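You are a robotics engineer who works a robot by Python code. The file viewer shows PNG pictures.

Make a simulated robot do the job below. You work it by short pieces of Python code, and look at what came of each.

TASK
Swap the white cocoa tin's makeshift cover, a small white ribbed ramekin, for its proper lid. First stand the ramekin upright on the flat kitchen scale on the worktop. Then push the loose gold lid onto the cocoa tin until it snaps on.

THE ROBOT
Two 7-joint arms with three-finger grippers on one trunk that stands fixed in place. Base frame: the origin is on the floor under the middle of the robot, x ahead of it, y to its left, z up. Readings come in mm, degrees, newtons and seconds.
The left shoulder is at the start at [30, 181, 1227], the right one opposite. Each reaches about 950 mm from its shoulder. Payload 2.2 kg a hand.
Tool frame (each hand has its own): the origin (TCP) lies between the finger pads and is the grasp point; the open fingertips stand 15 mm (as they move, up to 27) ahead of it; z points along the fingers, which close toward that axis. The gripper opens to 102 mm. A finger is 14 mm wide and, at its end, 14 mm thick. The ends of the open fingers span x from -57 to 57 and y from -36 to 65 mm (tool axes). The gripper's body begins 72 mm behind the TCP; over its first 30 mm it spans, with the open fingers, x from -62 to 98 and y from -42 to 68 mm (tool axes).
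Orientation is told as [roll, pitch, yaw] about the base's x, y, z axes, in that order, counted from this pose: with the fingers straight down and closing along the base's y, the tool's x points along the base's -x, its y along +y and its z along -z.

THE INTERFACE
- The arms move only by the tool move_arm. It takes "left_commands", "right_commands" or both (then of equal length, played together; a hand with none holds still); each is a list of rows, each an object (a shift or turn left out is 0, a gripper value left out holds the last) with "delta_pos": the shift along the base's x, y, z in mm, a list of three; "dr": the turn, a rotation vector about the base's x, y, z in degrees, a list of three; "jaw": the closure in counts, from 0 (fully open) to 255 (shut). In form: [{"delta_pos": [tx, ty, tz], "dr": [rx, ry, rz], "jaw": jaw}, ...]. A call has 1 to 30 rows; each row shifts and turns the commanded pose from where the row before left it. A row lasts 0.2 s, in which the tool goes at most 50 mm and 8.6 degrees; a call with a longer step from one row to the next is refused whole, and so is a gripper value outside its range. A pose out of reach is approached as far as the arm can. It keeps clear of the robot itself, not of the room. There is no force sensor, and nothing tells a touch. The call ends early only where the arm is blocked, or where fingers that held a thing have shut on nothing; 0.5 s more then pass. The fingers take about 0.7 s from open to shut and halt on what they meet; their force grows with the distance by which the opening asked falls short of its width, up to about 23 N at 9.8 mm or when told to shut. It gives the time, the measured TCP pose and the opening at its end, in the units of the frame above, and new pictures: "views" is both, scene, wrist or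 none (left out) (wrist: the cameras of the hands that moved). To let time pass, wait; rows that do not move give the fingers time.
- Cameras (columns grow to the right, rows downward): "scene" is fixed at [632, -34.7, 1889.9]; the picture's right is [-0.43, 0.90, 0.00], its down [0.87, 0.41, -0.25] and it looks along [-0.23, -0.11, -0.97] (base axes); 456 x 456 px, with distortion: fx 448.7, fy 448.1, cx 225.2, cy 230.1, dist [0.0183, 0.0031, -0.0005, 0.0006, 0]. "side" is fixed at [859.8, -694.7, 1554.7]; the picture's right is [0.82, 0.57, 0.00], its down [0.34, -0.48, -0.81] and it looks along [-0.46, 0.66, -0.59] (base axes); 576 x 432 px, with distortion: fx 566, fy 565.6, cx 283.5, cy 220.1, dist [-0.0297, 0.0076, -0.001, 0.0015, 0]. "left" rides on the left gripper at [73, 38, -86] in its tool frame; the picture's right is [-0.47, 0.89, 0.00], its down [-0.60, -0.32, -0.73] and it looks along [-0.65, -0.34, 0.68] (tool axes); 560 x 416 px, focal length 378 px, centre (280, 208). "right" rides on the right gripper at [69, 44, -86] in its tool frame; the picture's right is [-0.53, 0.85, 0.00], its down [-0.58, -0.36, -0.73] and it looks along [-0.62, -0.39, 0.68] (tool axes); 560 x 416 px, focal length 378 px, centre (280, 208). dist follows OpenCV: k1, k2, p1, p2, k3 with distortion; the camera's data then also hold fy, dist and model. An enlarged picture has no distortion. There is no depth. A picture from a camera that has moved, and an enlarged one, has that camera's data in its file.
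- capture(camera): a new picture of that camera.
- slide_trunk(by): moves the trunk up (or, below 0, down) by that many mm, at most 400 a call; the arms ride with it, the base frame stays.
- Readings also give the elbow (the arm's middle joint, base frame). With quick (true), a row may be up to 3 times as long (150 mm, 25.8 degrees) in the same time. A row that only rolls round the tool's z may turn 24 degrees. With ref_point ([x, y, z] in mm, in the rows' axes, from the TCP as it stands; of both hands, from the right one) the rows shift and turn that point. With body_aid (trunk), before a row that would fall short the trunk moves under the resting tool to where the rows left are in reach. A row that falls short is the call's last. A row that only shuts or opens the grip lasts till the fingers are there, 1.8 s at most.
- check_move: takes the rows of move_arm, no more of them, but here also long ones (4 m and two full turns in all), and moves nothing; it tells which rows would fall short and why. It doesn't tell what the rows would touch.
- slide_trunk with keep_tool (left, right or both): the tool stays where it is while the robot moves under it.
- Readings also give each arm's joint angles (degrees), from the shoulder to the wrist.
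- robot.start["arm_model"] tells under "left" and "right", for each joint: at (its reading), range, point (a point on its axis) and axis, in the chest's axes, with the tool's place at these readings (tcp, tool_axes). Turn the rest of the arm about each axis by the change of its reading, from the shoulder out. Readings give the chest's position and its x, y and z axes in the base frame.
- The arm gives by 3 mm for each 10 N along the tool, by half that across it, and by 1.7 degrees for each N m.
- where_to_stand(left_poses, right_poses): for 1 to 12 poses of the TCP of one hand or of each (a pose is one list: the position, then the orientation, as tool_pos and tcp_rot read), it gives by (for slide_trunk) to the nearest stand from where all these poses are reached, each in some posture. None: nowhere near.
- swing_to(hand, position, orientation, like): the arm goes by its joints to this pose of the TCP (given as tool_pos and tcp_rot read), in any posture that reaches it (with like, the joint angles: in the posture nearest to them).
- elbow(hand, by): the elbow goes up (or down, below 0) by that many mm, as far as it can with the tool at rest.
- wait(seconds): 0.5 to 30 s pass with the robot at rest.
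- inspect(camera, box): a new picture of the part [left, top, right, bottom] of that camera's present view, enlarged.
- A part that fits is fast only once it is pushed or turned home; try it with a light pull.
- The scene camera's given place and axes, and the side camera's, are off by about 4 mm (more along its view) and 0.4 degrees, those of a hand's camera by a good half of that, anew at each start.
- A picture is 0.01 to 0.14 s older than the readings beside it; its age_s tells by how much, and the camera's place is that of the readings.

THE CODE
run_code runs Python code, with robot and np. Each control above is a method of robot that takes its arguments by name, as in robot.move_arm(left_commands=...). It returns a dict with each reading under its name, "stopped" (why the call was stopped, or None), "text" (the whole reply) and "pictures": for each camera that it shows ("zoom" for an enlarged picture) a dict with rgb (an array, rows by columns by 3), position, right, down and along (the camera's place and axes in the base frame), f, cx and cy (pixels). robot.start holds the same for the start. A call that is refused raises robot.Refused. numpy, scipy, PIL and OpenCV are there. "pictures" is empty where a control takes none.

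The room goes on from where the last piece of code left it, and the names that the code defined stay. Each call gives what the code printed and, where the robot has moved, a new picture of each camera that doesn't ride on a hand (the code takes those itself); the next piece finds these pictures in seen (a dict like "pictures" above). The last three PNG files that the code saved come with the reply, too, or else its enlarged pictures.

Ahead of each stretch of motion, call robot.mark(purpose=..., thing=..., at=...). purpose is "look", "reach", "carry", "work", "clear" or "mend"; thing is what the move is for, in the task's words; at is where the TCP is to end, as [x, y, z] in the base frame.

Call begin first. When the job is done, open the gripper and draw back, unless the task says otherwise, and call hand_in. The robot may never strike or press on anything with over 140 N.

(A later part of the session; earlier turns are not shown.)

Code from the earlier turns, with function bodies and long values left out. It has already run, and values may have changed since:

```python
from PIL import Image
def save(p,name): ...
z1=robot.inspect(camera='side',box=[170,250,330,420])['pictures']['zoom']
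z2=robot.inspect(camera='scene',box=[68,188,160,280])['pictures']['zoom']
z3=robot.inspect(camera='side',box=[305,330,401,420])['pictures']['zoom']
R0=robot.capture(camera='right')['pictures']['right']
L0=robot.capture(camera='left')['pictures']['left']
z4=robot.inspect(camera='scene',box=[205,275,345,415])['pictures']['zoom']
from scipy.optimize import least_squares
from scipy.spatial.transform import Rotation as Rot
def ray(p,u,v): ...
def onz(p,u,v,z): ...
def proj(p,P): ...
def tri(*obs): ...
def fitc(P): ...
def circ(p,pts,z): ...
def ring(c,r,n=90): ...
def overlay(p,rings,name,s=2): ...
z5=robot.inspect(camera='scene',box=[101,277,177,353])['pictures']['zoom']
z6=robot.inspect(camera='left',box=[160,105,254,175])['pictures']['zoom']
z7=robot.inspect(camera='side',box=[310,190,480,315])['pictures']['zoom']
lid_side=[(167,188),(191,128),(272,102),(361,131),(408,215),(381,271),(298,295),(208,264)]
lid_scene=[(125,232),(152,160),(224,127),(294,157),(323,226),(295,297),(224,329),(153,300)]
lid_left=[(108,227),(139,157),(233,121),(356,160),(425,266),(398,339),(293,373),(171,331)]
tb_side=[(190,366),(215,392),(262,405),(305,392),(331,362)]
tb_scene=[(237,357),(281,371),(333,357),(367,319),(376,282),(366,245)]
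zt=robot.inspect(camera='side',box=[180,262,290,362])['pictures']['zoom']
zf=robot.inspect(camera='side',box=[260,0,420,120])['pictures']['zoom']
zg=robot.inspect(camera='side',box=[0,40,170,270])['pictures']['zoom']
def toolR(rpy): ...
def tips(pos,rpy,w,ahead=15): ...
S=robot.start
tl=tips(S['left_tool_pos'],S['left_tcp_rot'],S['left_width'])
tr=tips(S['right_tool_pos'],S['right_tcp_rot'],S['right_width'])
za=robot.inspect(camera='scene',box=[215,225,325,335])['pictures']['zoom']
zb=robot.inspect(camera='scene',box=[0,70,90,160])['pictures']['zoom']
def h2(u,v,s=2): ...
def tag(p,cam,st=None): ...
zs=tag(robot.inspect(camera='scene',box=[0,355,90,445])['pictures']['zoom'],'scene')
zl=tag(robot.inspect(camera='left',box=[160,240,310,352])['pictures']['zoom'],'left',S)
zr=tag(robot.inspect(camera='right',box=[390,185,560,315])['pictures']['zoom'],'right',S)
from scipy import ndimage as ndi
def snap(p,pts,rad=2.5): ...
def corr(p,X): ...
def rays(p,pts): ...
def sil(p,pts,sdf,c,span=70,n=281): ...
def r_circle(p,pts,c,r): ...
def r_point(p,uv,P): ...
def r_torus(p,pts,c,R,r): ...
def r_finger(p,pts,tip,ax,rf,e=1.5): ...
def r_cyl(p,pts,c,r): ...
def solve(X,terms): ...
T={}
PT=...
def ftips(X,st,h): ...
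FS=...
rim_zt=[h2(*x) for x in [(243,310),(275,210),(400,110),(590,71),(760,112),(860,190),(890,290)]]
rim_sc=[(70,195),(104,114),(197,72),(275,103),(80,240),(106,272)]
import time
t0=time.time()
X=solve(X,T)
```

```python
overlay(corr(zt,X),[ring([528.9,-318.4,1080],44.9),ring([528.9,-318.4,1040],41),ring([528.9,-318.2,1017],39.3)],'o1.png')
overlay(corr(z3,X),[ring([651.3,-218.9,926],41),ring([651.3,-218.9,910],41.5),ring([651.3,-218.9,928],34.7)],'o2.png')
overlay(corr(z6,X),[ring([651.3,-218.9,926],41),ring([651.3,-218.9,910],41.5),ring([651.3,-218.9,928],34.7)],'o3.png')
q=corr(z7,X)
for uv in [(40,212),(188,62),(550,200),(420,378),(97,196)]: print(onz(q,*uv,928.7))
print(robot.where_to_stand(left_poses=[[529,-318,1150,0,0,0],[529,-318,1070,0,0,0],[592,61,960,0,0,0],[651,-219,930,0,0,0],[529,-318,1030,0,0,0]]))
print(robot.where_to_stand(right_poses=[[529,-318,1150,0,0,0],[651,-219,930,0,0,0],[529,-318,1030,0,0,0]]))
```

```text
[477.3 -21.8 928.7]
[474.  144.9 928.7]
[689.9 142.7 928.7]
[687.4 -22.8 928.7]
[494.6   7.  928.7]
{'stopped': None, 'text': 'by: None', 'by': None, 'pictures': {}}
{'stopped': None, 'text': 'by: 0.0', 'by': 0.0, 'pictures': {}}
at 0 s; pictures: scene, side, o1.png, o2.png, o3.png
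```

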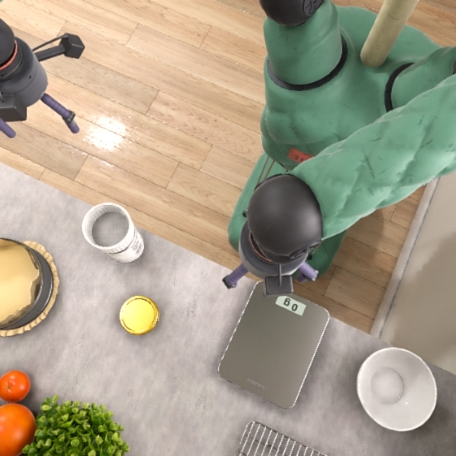

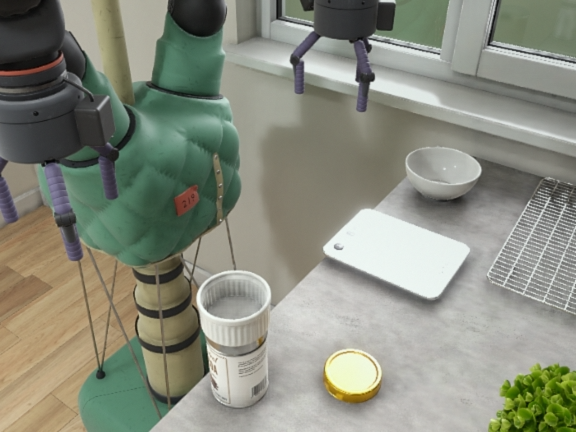

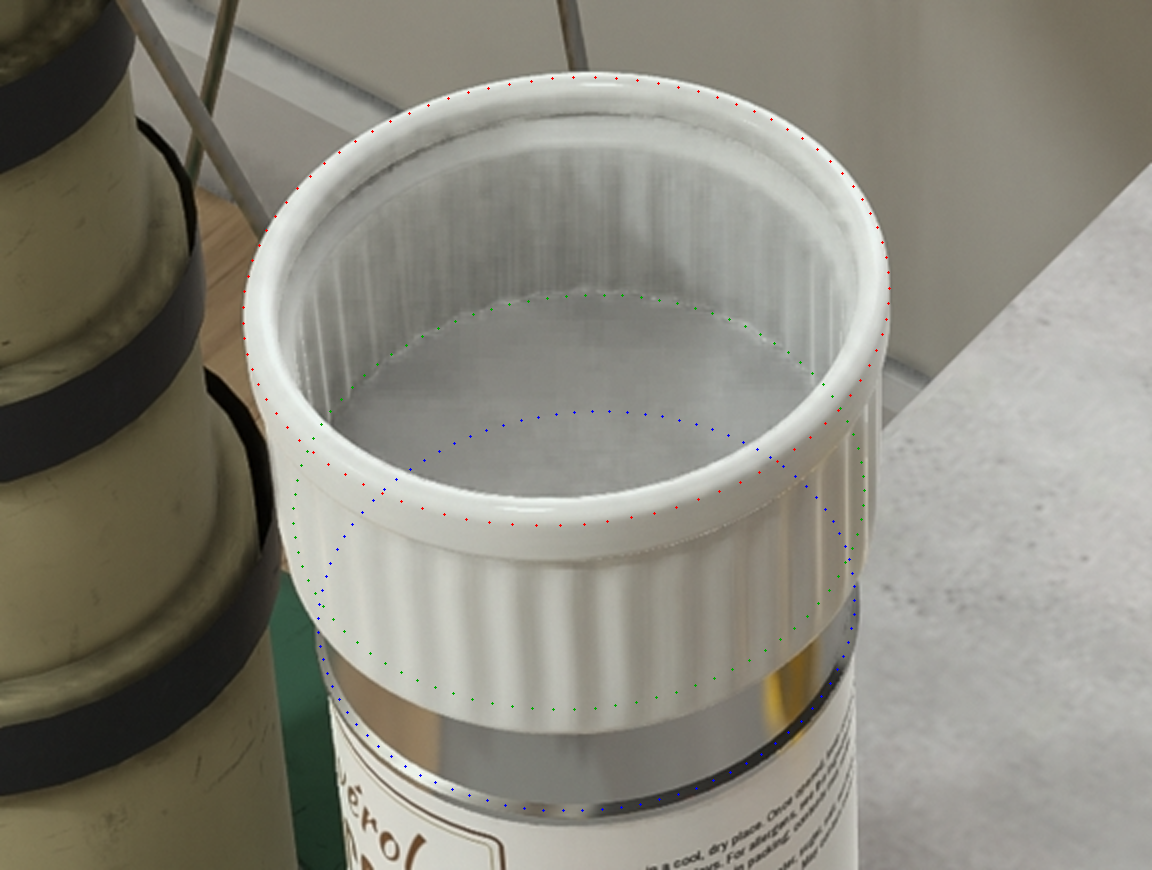

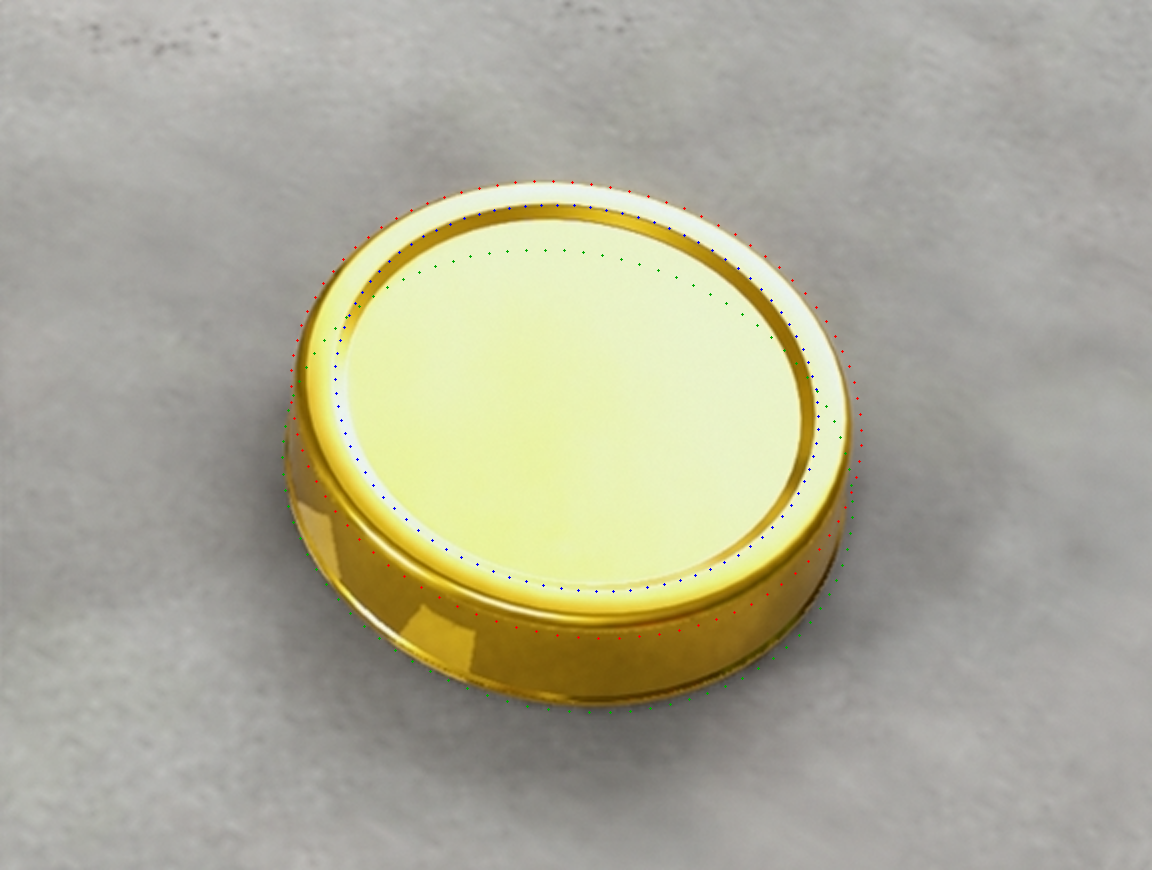

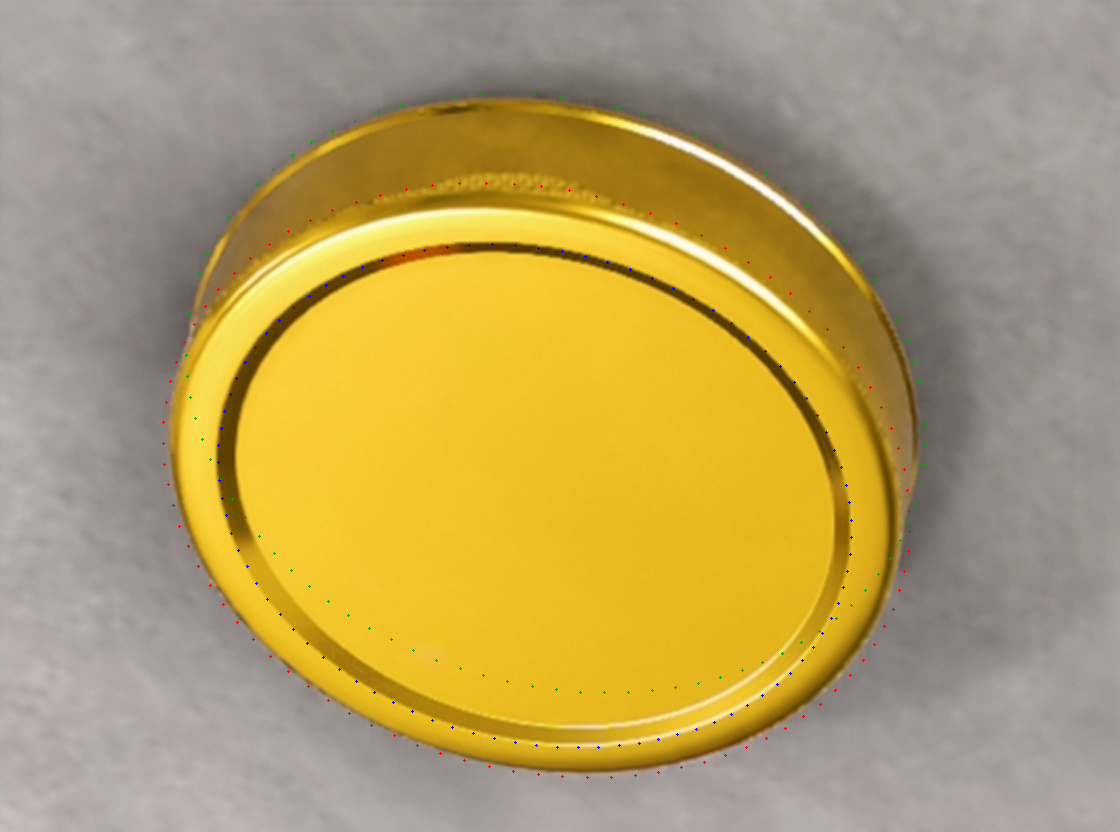

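```python
for h in('left','right'):
  for P in [[529,-318,1130],[529,-318,1070],[592,61,965],[651,-219,930],[529,-318,1030]]:
    print(h,P,robot.where_to_stand(**{h+'_poses':[P+[0,0,0]]})['by'])
def chk(h,pts,st):
    cur=np.array(st[h+'_tool_pos']);rows=[]
    for P in pts:
        rows.append({'delta_pos':(np.array(P[:3])-cur).tolist(),'dr':list(P[3:6]) if len(P)>3 else [0,0,0]});cur=np.array(P[:3])
    return robot.check_move(**{h+'_commands':rows})['text']
print(chk('left',[[529,-318,1130],[529,-318,1070]],S))
print(chk('right',[[529,-318,1130],[529,-318,1070],[529,-318,1100],[592,61,1010],[592,61,965]],S))
```

```text
left [529, -318, 1130] None
left [529, -318, 1070] None
left [592, 61, 965] 0.0
left [651, -219, 930] None
left [529, -318, 1030] None
right [529, -318, 1130] 0.0
right [529, -318, 1070] 0.0
right [592, 61, 965] None
right [651, -219, 930] 0.0
right [529, -318, 1030] 0.0
every row is in reach
right hand would fall short: row 4, 5 (row 4: the arm would meet the other arm; short by 177.0 mm and 0.0 degrees; no clear posture reaches the last pose from here; it does with the tool turned by [0.0, -30.0, 0.0] degrees about the base axes; with body_aid the robot looks for a place from which the rows are in reach)
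at 0 s; pictures: scene, side
```

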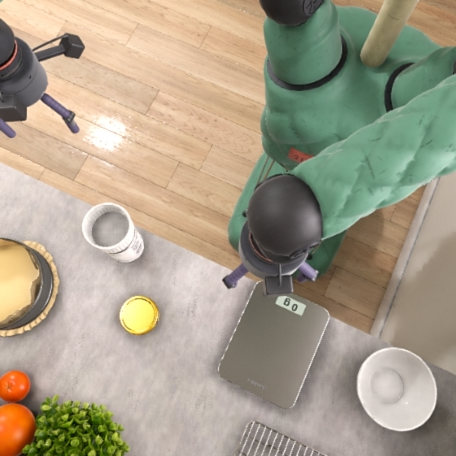

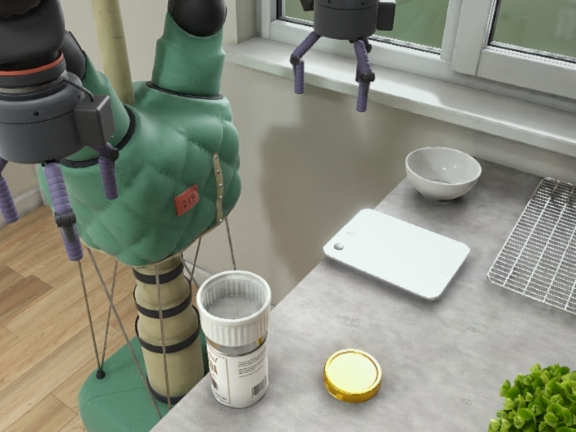

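```python
sc=corr(S['pictures']['scene'],X);sd=corr(S['pictures']['side'],X)
print('skirting',onz(sc,372,330,0),onz(sc,428,185,0))
print('worktop/wall',onz(sc,380,338,910),onz(sc,450,372,910),onz(sd,410,175,910),onz(sd,530,172,910))
print('bowl',tri((sc,397,389),(sd,443,165)))
for y in (300,350,400): 
    o,d=ray(sd,400,100);print('sill edge if y=',y,o+d*(y-o[1])/d[1])
def chk2(lp,rp,st):
    out={}
    for h,pts in(('left',lp),('right',rp)):
        cur=np.array(st[h+'_tool_pos']);rows=[]
        for P in pts:
            rows.append({'delta_pos':(np.array(P[:3])-cur).tolist(),'dr':list(P[3:6]) if len(P)>3 else [0,0,0]});cur=np.array(P[:3])
        out[h+'_commands']=rows
    return robot.check_move(**out)['text']
rp=[[529,-318,1130],[529,-318,1070],[529,-318,1100],[592,61,1010],[592,61,960],[592,61,1030],[651,-219,1000],[651,-219,930],[651,-219,1070],[529,-318,1070],[529,-318,1010]]
for Lp in ([400,200,1243],[360,220,1243],[420,260,1243],[380,260,1243]):
    print(Lp,chk2([Lp]*len(rp),rp,S))
```

```text
skirting [317.7 494.2   0. ] [-378.9  495.7    0. ]
worktop/wall [476.5 260.7 910. ] [479.  414.1 910. ] [482.7 335.1 910. ] [694.6 503.8 910. ]
bowl (array([561.4, 301.6, 978.1]), [1.0, 1.0])
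sill edge if y= 300 [ 450.5  300.  1090.2]
sill edge if y= 350 [ 429.8  350.  1066.9]
sill edge if y= 400 [ 409.   400.  1043.5]
[400, 200, 1243] every row is in reach
[360, 220, 1243] every row is in reach
[420, 260, 1243] every row is in reach
[380, 260, 1243] every row is in reach
at 0 s; pictures: scene, side
```

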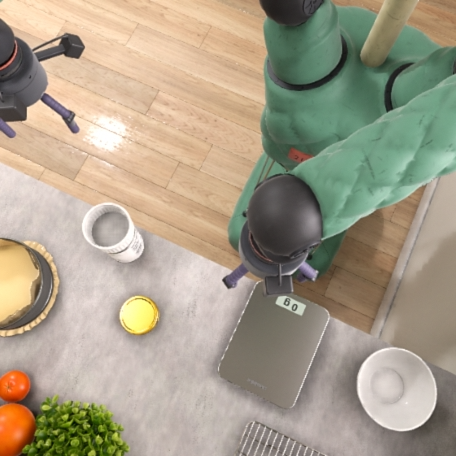

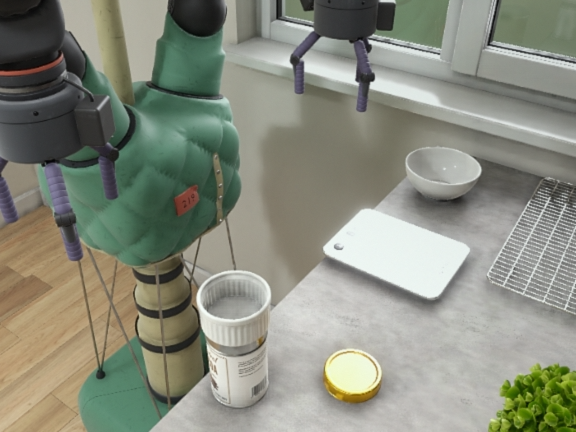

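```python
from scipy.special import comb
cmd={h:np.array(S[h+'_tool_pos'],float) for h in('left','right')}
def path(ctrl,n):
    C=np.array(ctrl,float);m=len(C)-1;t=np.linspace(0,1,600)[:,None]
    P=sum(comb(m,i)*t**i*(1-t)**(m-i)*C[i] for i in range(m+1))
    L=np.r_[0,np.cumsum(np.linalg.norm(np.diff(P,axis=0),axis=1))]
    w=np.minimum(np.sin(np.pi*(np.arange(n)+.5)/n),0.8);s=np.r_[0,np.cumsum(w)]/w.sum()*L[-1]
    return np.array([np.interp(s,L,P[:,k]) for k in range(3)]).T
def rows(h,ctrl,n,dr=(0,0,0),jaw=None):
    P=path([cmd[h]]+list(ctrl),n);D=np.diff(P,axis=0);l=np.linalg.norm(D,axis=1)
    assert l.max()<50,l.max()
    out=[{'delta_pos':d.tolist(),'dr':(np.array(dr)*k/l.sum()).tolist()} for d,k in zip(D,l)]
    if jaw is not None: out[0]['jaw']=jaw
    return out
def go(**k):
    global st
    st=robot.move_arm(**{h+'_commands':r for h,r in k.items()})
    for h,r in k.items(): cmd[h]=cmd[h]+sum(np.array(x.get('delta_pos',[0,0,0]),float) for x in r)
    print(st['text']);print('stopped:',st['stopped'],'cmd',cmd['right']);return st
def shot(cam,box=None):
    p=robot.inspect(camera=cam,box=box)['pictures']['zoom'] if box else robot.capture(camera=cam)['pictures'][cam]
    return tag(p,cam,st)
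rr=rows('right',[[505,-349,1200],[529,-318.4,1170],[529,-318.4,1122]],8,jaw=0)
lr=rows('left',[[420,230,1243]],8,dr=(0,0,-28))
print(robot.check_move(left_commands=lr,right_commands=rr)['text'])
robot.mark(purpose='reach',thing='small white ribbed ramekin',at=[529,-318,1074])
go(left=lr,right=rr);st1=st
R1=shot('right');overlay(corr(R1,X),[ring(X['ram'][:3],44.9)],'o1.png')
s1=shot('side',[150,200,320,350]);overlay(corr(s1,X),[ring(t,7,24) for t in ftips(X,st,'right')]+[ring(X['ram'][:3],44.9)],'o2.png')
L1=shot('left');save(L1,'l1.png')
```

```text
every row is in reach
time: 3.0
left_tool_pos: [418.1, 229.4, 1244.0]
left_tcp_rot: [0.0, 0.3, -28.0]
left_width: 100.1
left_joint angles: [-5.9, -0.3, 7.8, 108.8, -21.8, 67.5, -13.0]
left_elbow: [88.7, 300.1, 1571.7]
right_tool_pos: [525.9, -318.1, 1123.4]
right_tcp_rot: [0.0, 0.1, 0.0]
right_width: 99.4
right_joint angles: [9.8, 14.5, 20.4, 86.1, -23.5, 57.7, 2.7]
right_elbow: [212.3, -316.8, 1511.6]
left joints allow a turn about the tool's z of: [160.0, -180.0]
right joints allow a turn about the tool's z of: [170.0, -170.0]
trunk travel left (down, up): [-311.0, 229.0]
chest position: [1.5, -1.2, 1225.7]
chest axes: [[1.0, 0.0, -0.0026], [0.0, 1.0, 0.0002], [0.0026, -0.0002, 1.0]]
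stopped: None cmd [ 529.  -318.4 1122. ]
at 3 s; pictures: scene, side, o1.png, o2.png, l1.png
```

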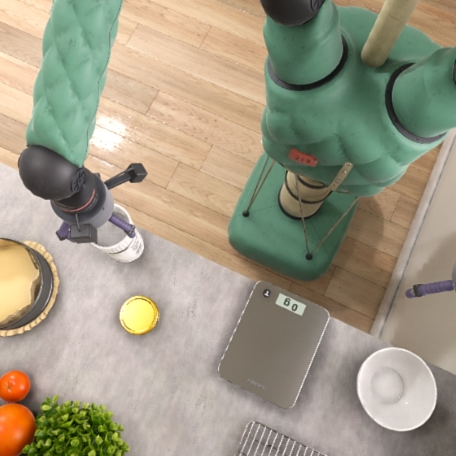

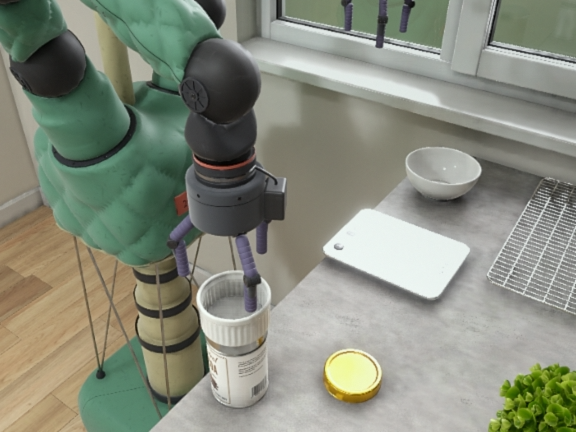

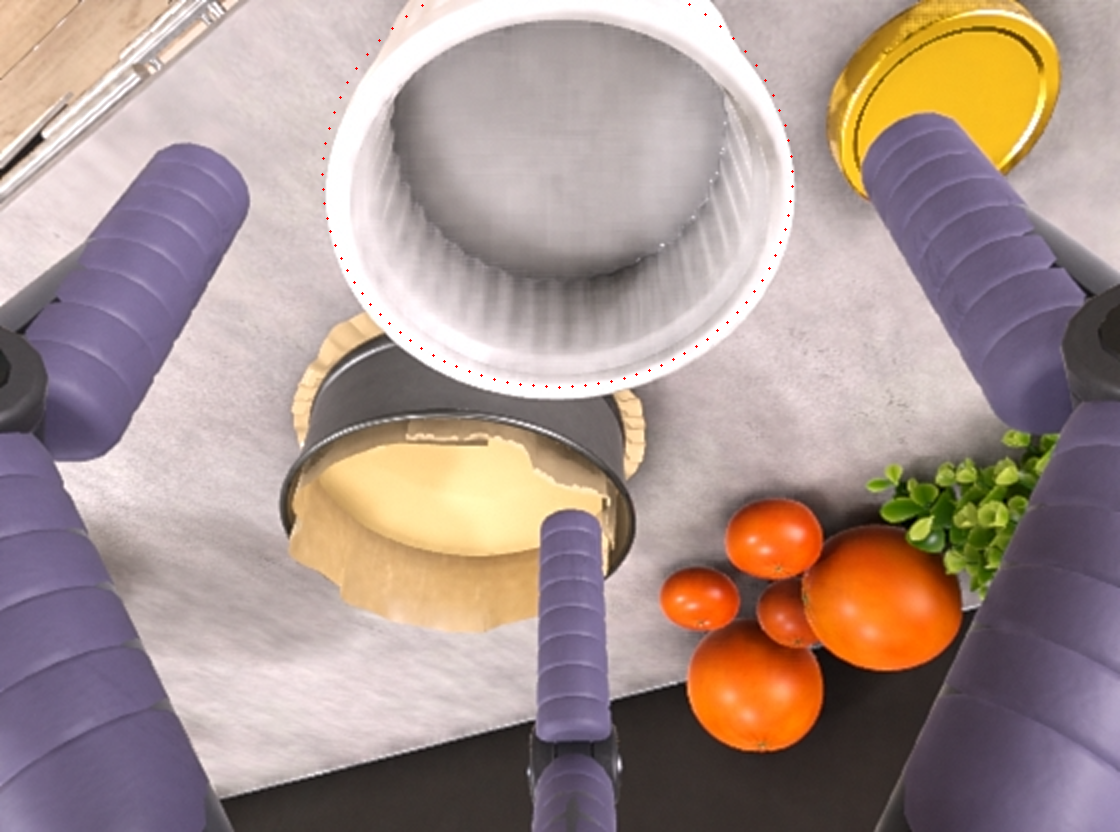

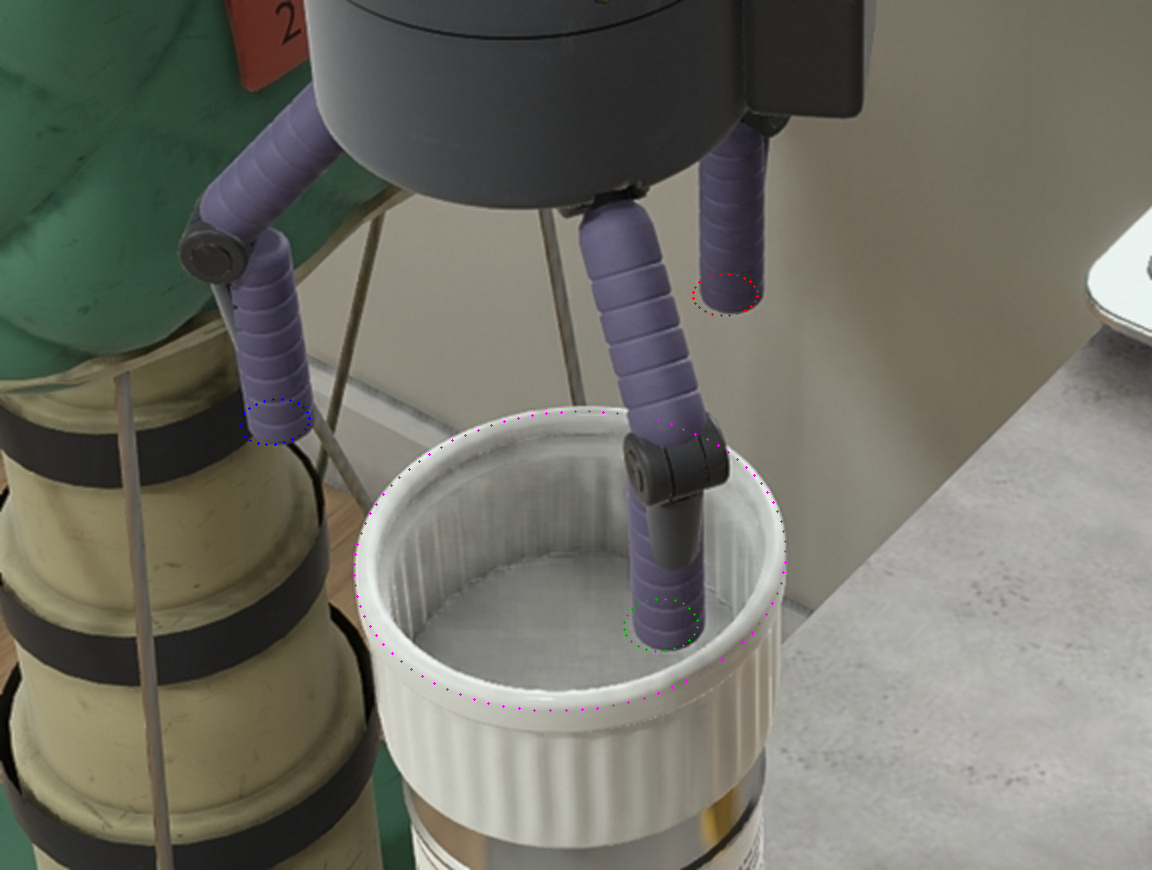

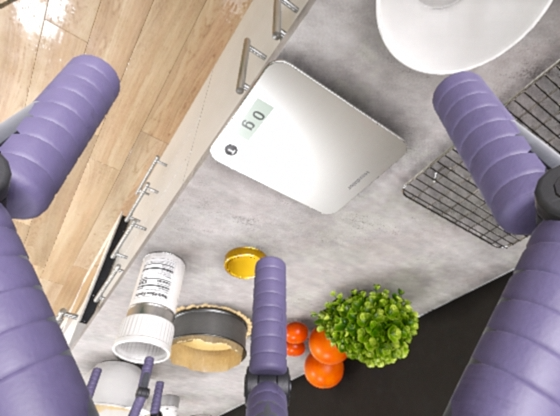

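```python
_corr0=corr
def corr(p,X):
    q=_corr0(p,X)
    if 'pose' in p and p['pose'] in X:
        e=X[p['pose']];Rw=Rot.from_rotvec(np.radians(e[3:])).as_matrix()
        q['position']=p['tp']+e[:3]+Rw@(q['position']-p['tp'])
        for k in('right','down','along'): q[k]=Rw@q[k]
    return q
def newpose(name,*ps):
    X[name]=np.zeros(6);T['pr_'+name]=lambda X:X[name]/np.array([.6]*3+[.1]*3)
    for p in ps:p['pose']=name
zr1=shot('right',[320,235,500,385]);save(zr1,'a.png')
zl1=shot('left',[70,240,250,416]);overlay(corr(zl1,X),[ring(t,7,24) for t in ftips(X,st,'right')]+[ring(X['ram'][:3],44.9),ring(X['tinb'][:3],39.3)],'o1.png')
newpose('p1',R1,zr1)
q=snap(R1,[h2(*x) for x in[(332,150),(326,200),(345,280),(400,345),(480,388),(560,399),(650,383),(730,332),(780,260),(795,190),(780,115)]])
T['ram_R1']=lambda X,q=q:r_torus(corr(R1,X),q,X['ram'][:3],X['ram'][3],3)/.5
for j,(i,uv) in enumerate([(2,(279,422)),(1,(669,625)),(0,(732,294))]):
    T[f'tipb{j}']=lambda X,i=i,uv=uv:r_point(corr(s1,X),h2(*uv),ftips(X,st1,'right')[i]+X['p1'][:3])/.5
for k in('s1','s2','s3'): print(proj(corr(zr1,X),X[k]))
X=solve(X,T)
print('ramekin from hand',X['ram'][:3]-st['right_tool_pos']-X['p1'][:3])
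```

```text
[[221.8 134.5]]
[[113.7 209.8]]
[[199.4 380.3]]
scene [-2.87, 2.58, -6.06, 0.36, -0.3, -0.12] +- [1.9, 2.2, 1.7, 0.2, 0.1, 0.1]
side [1.47, -0.37, -0.32, 0.38, -0.3, 0.1] +- [1.9, 1.0, 2.0, 0.1, 0.2, 0.1]
left [-0.62, 2.21, 2.51, 0.14, 0.16, -0.25] +- [0.4, 0.3, 1.1, 0.1, 0.1, 0.1]
right [-1.49, 0.31, 1.56, -0.09, -0.14, -0.01] +- [0.4, 0.3, 1.1, 0.1, 0.1, 0.1]
fg [102.05, 13.97, 6.83] +- [0.4, 1.0, 0.1]
lid [651.36, -219.1, 928.64, 34.69] +- [0.7, 0.6, 1.4, 0.2]
ram [529.31, -318.29, 1080.84, 41.65] +- [0.4, 0.4, 1.2, 0.3]
tinb [529.09, -318.14, 910.91, 39.5] +- [0.8, 0.7, 2.2, 0.6]
s1 [881.18, -377.61, 954.26] +- [1.3, 0.9, 2.0]
s2 [929.22, -452.22, 948.79] +- [2.2, 1.3, 2.4]
s3 [1024.6, -453.95, 1004.93] +- [2.7, 1.4, 2.4]
d1 [506.94, 90.73, 929.59] +- [0.9, 1.3, 1.8]
d2 [507.36, 30.72, 929.58] +- [0.9, 1.1, 1.8]
d3 [484.31, 90.93, 929.32] +- [1.0, 1.3, 1.8]
tx [671.16, 61.35, 929.47] +- [1.1, 1.2, 1.8]
p1 [-0.38, 0.73, -0.84, -0.03, 0.07, -0.0] +- [0.4, 0.4, 0.5, 0.1, 0.1, 0.1]
{'pr_scene': 0.8, 'pr_side': 0.5, 'pr_left': 0.8, 'pr_right': 0.5, 'pr_fg': 0.9, 's1': 0.1, 's2': 0.3, 's3': 0.2, 'd1': 0.3, 'd2': 0.2, 'd3': 1.1, 'tx': 0.3, 'tip0': 0.7, 'tip1': 0.2, 'tip2': 0.3, 'tip3': 0.3, 'tip4': 0.7, 'tip5': 0.4, 'tip6': 0.3, 'tip7': 0.5, 'tip8': 0.2, 'tip9': 0.1, 'fs0': 1.0, 'fs1': 0.8, 'fs2': 1.4, 'fs3': 0.7, 'fs4': 0.6, 'fs5': 0.6, 'lid0': 0.7, 'lid1': 0.6, 'lid2': 0.8, 'ram0': 0.6, 'ram1': 0.5, 'ram2': 0.7, 'ram3': 0.5, 'tinb0': 0.7, 'tinb1': 0.5, 'flat': 0.2, 'pr_p1': 0.9, 'ram_R1': 0.8, 'tipb0': 0.7, 'tipb1': 1.5, 'tipb2': 1.6}
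ramekin from hand [  3.8  -0.9 -41.7]
at 3 s; pictures: a.png, o1.png
```

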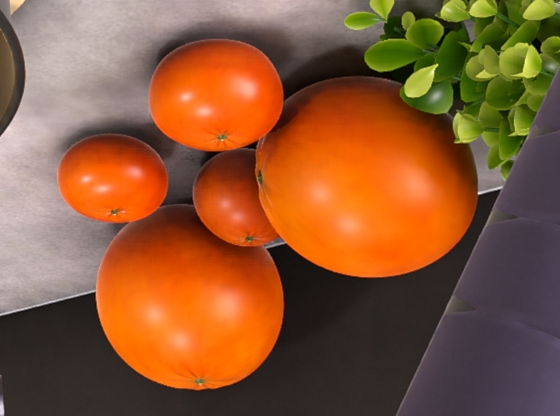

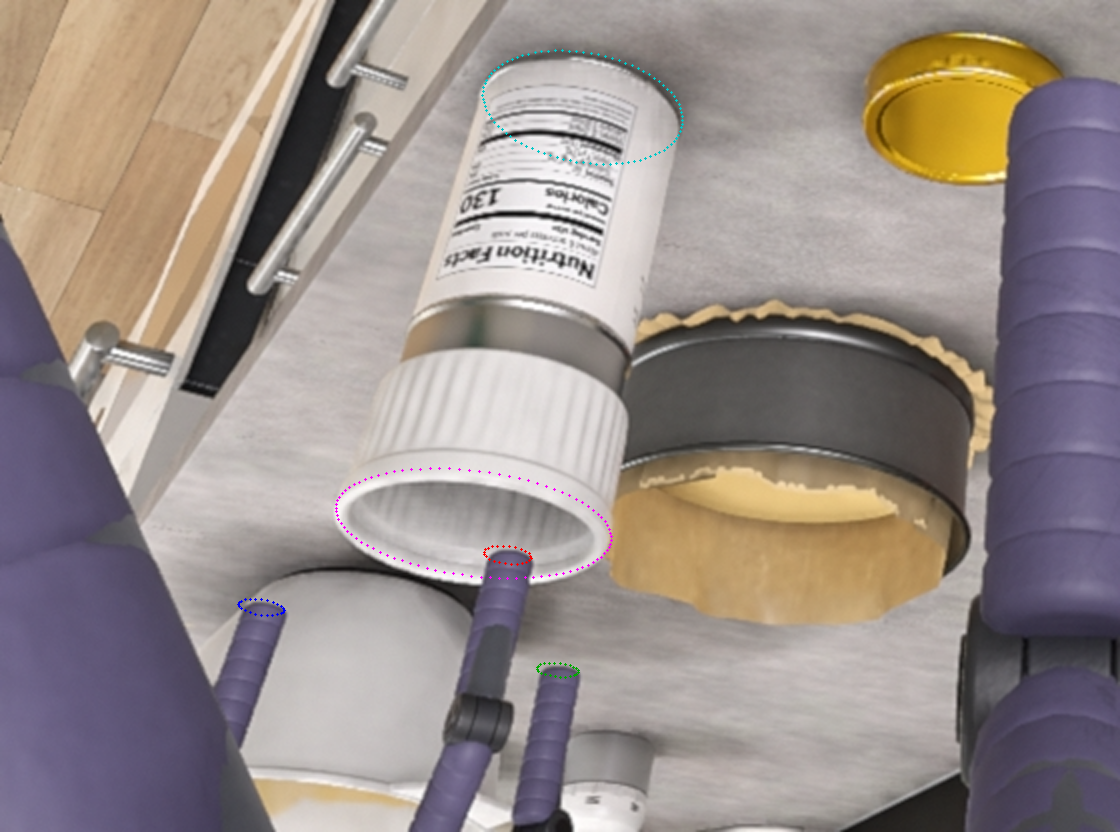

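```python
for k,uv in dict(s1=(222,137),s2=(115,212),s3=(200,382)).items():
    T[k+'b']=lambda X,k=k,uv=uv:r_point(corr(zr1,X),uv,X[k])/.6
go(right=rows('right',[[532,-319,1112],[532,-319,1073]],5));st2=st
R2=shot('right');overlay(corr(R2,X),[ring(X['ram'][:3],44.7)],'o1.png')
s2=shot('side',[150,230,320,380]);overlay(corr(s2,X),[ring(t,7,24) for t in ftips(X,st,'right')]+[ring(X['ram'][:3],44.7)],'o2.png')
```

```text
time: 4.4
left_tool_pos: [418.2, 229.5, 1244.1]
left_tcp_rot: [0.0, 0.3, -28.0]
left_width: 100.1
left_joint angles: [-5.9, -0.4, 7.8, 108.8, -21.8, 67.6, -13.0]
left_elbow: [91.1, 299.5, 1574.8]
right_tool_pos: [529.2, -317.9, 1074.6]
right_tcp_rot: [0.0, 0.1, 0.0]
right_width: 99.4
right_joint angles: [11.6, 17.4, 23.0, 86.2, -25.2, 52.0, 3.8]
right_elbow: [234.2, -321.3, 1490.6]
right joints allow a turn about the tool's z of: [170.0, -170.0]
trunk travel left (down, up): [-311.0, 229.0]
chest position: [1.8, -1.2, 1225.7]
chest axes: [[1.0, 0.0, -0.0027], [0.0, 1.0, 0.0003], [0.0027, -0.0003, 1.0]]
stopped: None cmd [ 532. -319. 1073.]
at 4 s; pictures: scene, side, o1.png, o2.png
```

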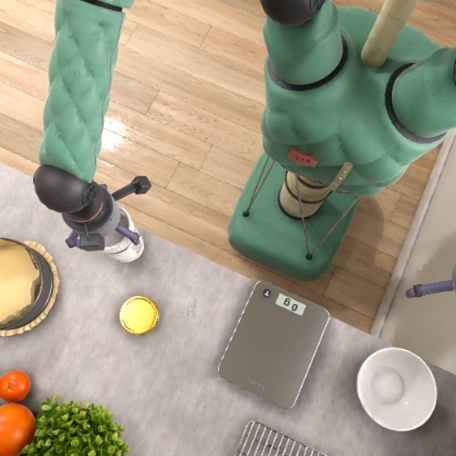

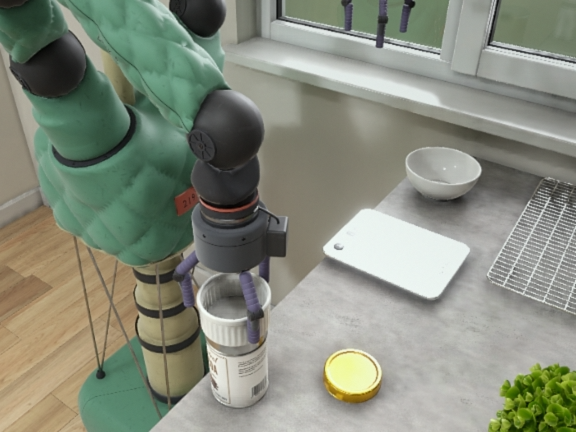

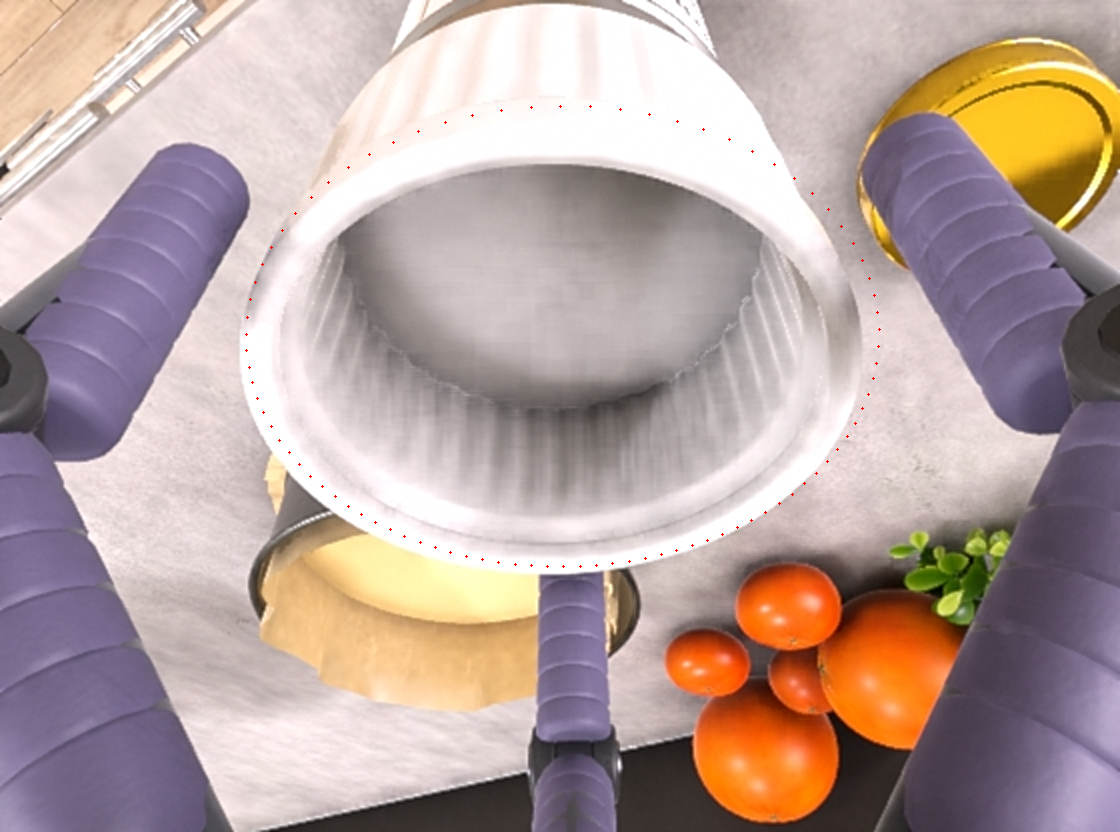

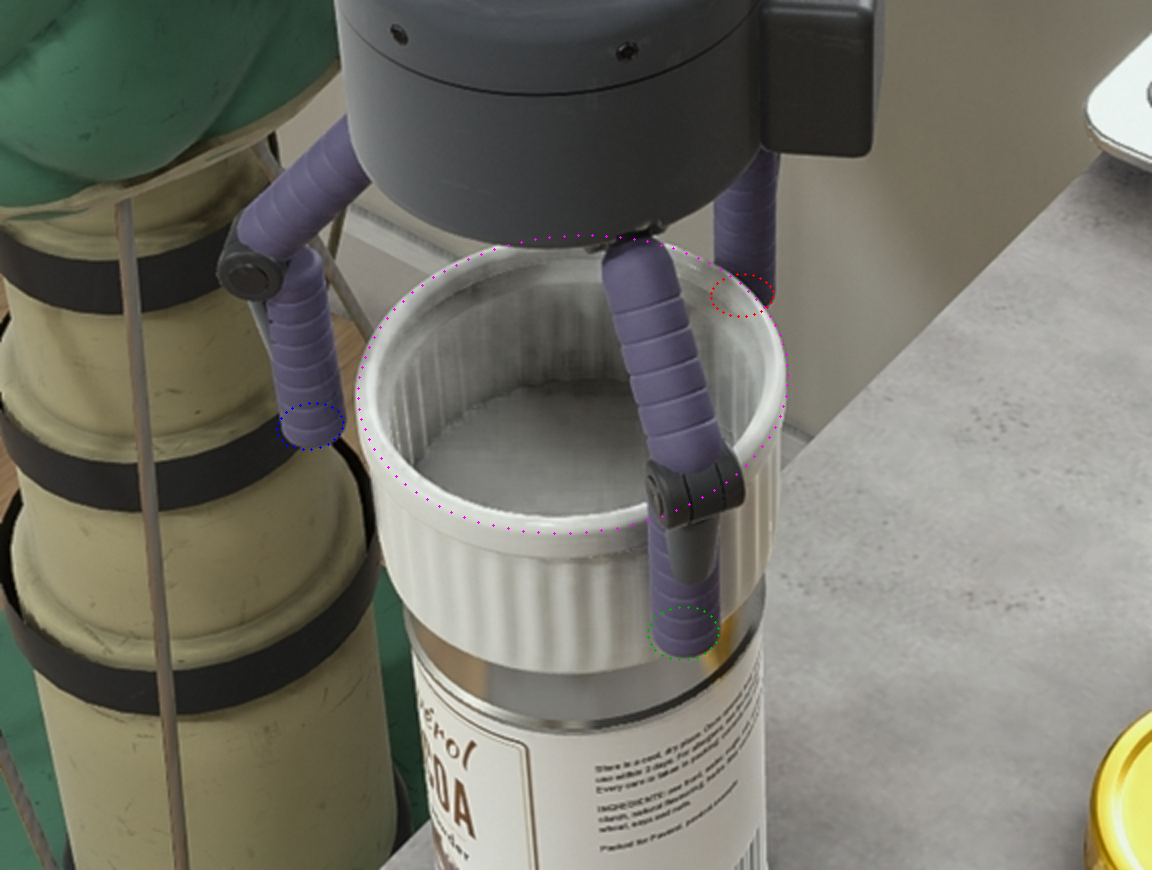

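```python
zr2=shot('right',[320,266,500,416])
go(right=[{'jaw':255}]);st3=st
R3=shot('right');overlay(corr(R3,X),[ring(X['ram'][:3],44.7)],'o1.png')
s3=shot('side',[150,260,320,410]);overlay(corr(s3,X),[ring(t,7,24) for t in tips(st['right_tool_pos'],st['right_tcp_rot'],89,18)]+[ring(X['ram'][:3],44.7),ring(X['tinb'][:3],39.3)],'o2.png')
save(zr2,'a.png')
```

```text
time: 5.8
left_tool_pos: [418.2, 229.5, 1244.1]
left_tcp_rot: [0.0, 0.3, -28.0]
left_width: 100.1
left_joint angles: [-5.8, -0.3, 7.8, 108.8, -21.8, 67.5, -13.0]
left_elbow: [90.5, 301.6, 1575.7]
right_tool_pos: [529.6, -319.2, 1075.8]
right_tcp_rot: [0.1, 0.3, -0.1]
right_width: 84.7
right_joint angles: [11.6, 17.6, 22.9, 86.0, -25.0, 52.2, 3.6]
right_elbow: [232.2, -320.0, 1491.4]
right joints allow a turn about the tool's z of: [170.0, -170.0]
trunk travel left (down, up): [-311.0, 229.0]
chest position: [1.6, -1.2, 1225.7]
chest axes: [[1.0, 0.0, -0.0026], [0.0, 1.0, 0.0003], [0.0026, -0.0003, 1.0]]
stopped: None cmd [ 532. -319. 1073.]
at 6 s; pictures: scene, side, o1.png, o2.png, a.png
```

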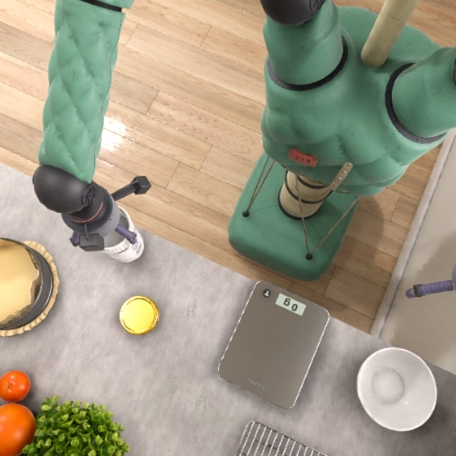

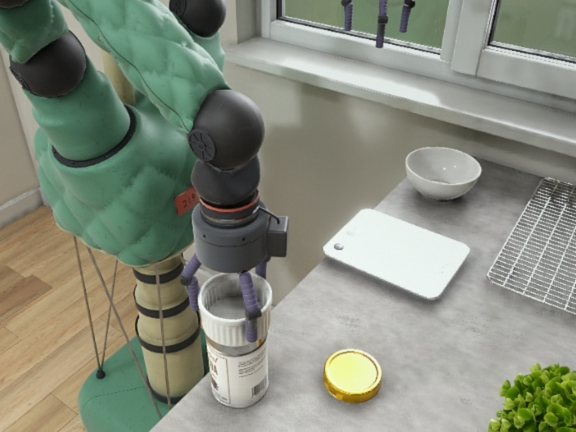

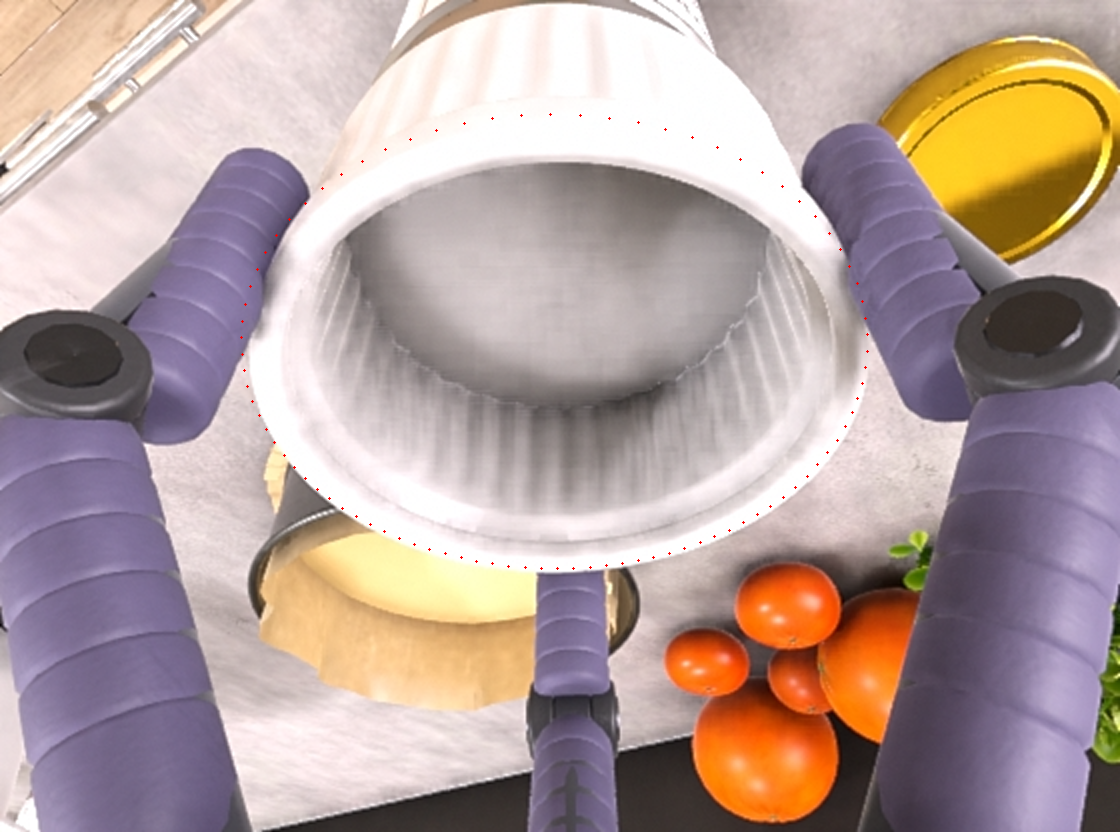

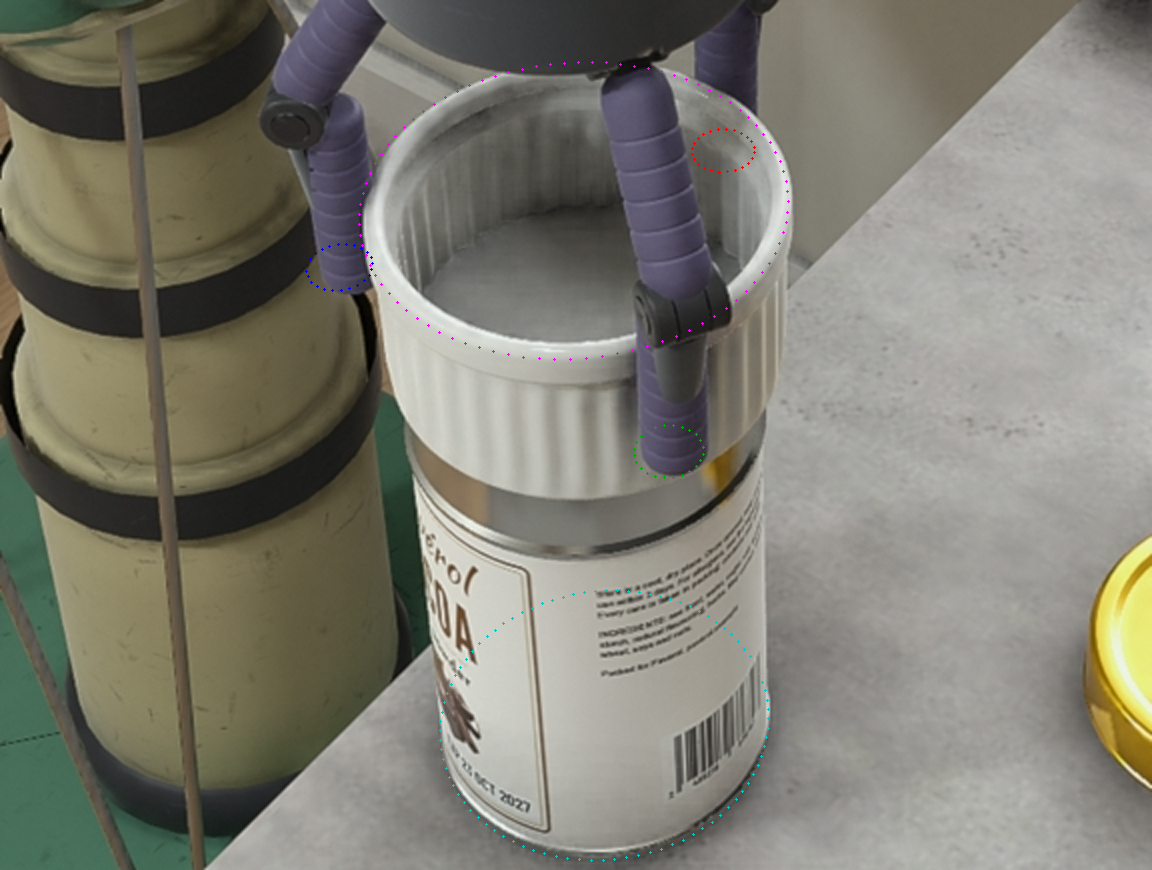

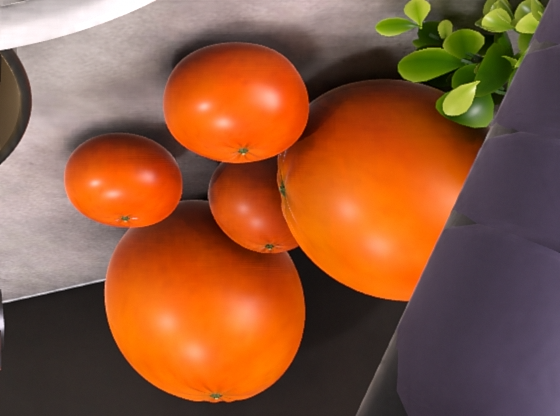

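```python
rr=rows('right',[[532,-319,1130],[532,-319,1150],[570,-80,1100],[593,61,1070],[593,61,984]],14)
print(np.cumsum([r['delta_pos'] for r in rr],0)+cmd['right'])
c=robot.check_move(right_commands=rr)['text'];print(c)
assert 'every row' in c
robot.mark(purpose='carry',thing='small white ribbed ramekin',at=[590,61,970])
go(right=rr);st4=st
s4=shot('side',[320,175,480,305]);save(s4,'a.png')
l4=shot('left',[205,70,425,235]);save(l4,'b.png')
t4s=shot('side',[185,295,295,415]);t4c=shot('scene',[80,196,160,276]);t4l=shot('left',[95,245,215,355])
Image.fromarray(np.hstack([t4s['rgb'][:416],t4c['rgb'][20:436],t4l['rgb']]).astype('uint8')).save('c.png')
```

```text
[[ 532.  -319.  1079.4]
 [ 532.4 -316.7 1098. ]
 [ 535.8 -295.2 1117.2]
 [ 542.1 -255.7 1121. ]
 [ 549.3 -210.8 1117.2]
 [ 556.4 -166.3 1109.9]
 [ 563.5 -122.3 1100.3]
 [ 570.4  -78.7 1088.4]
 [ 577.3  -36.  1073.9]
 [ 583.9    5.1 1055.3]
 [ 589.2   37.8 1032.5]
 [ 592.2   55.8 1008.5]
 [ 592.9   60.7  990.4]
 [ 593.    61.   984. ]]
every row is in reach
time: 9.8
left_tool_pos: [419.3, 232.0, 1242.6]
left_tcp_rot: [0.0, 0.3, -28.0]
left_width: 100.1
left_joint angles: [-5.9, -0.5, 7.8, 108.9, -21.8, 67.6, -13.0]
left_elbow: [87.4, 301.2, 1574.4]
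right_tool_pos: [590.1, 61.5, 986.9]
right_tcp_rot: [0.0, 0.0, -0.2]
right_width: 84.7
right_joint angles: [-21.9, 50.1, 24.3, 62.0, -23.3, 53.5, 37.5]
right_elbow: [340.7, -108.7, 1394.5]
right joints allow a turn about the tool's z of: [130.0, -210.0]
trunk travel left (down, up): [-311.0, 229.0]
chest position: [3.4, 1.3, 1226.4]
chest axes: [[1.0, 0.0, -0.0032], [0.0, 1.0, -0.0011], [0.0032, 0.0011, 1.0]]
stopped: None cmd [593.  61. 984.]
at 10 s; pictures: scene, side, a.png, b.png, c.png
```

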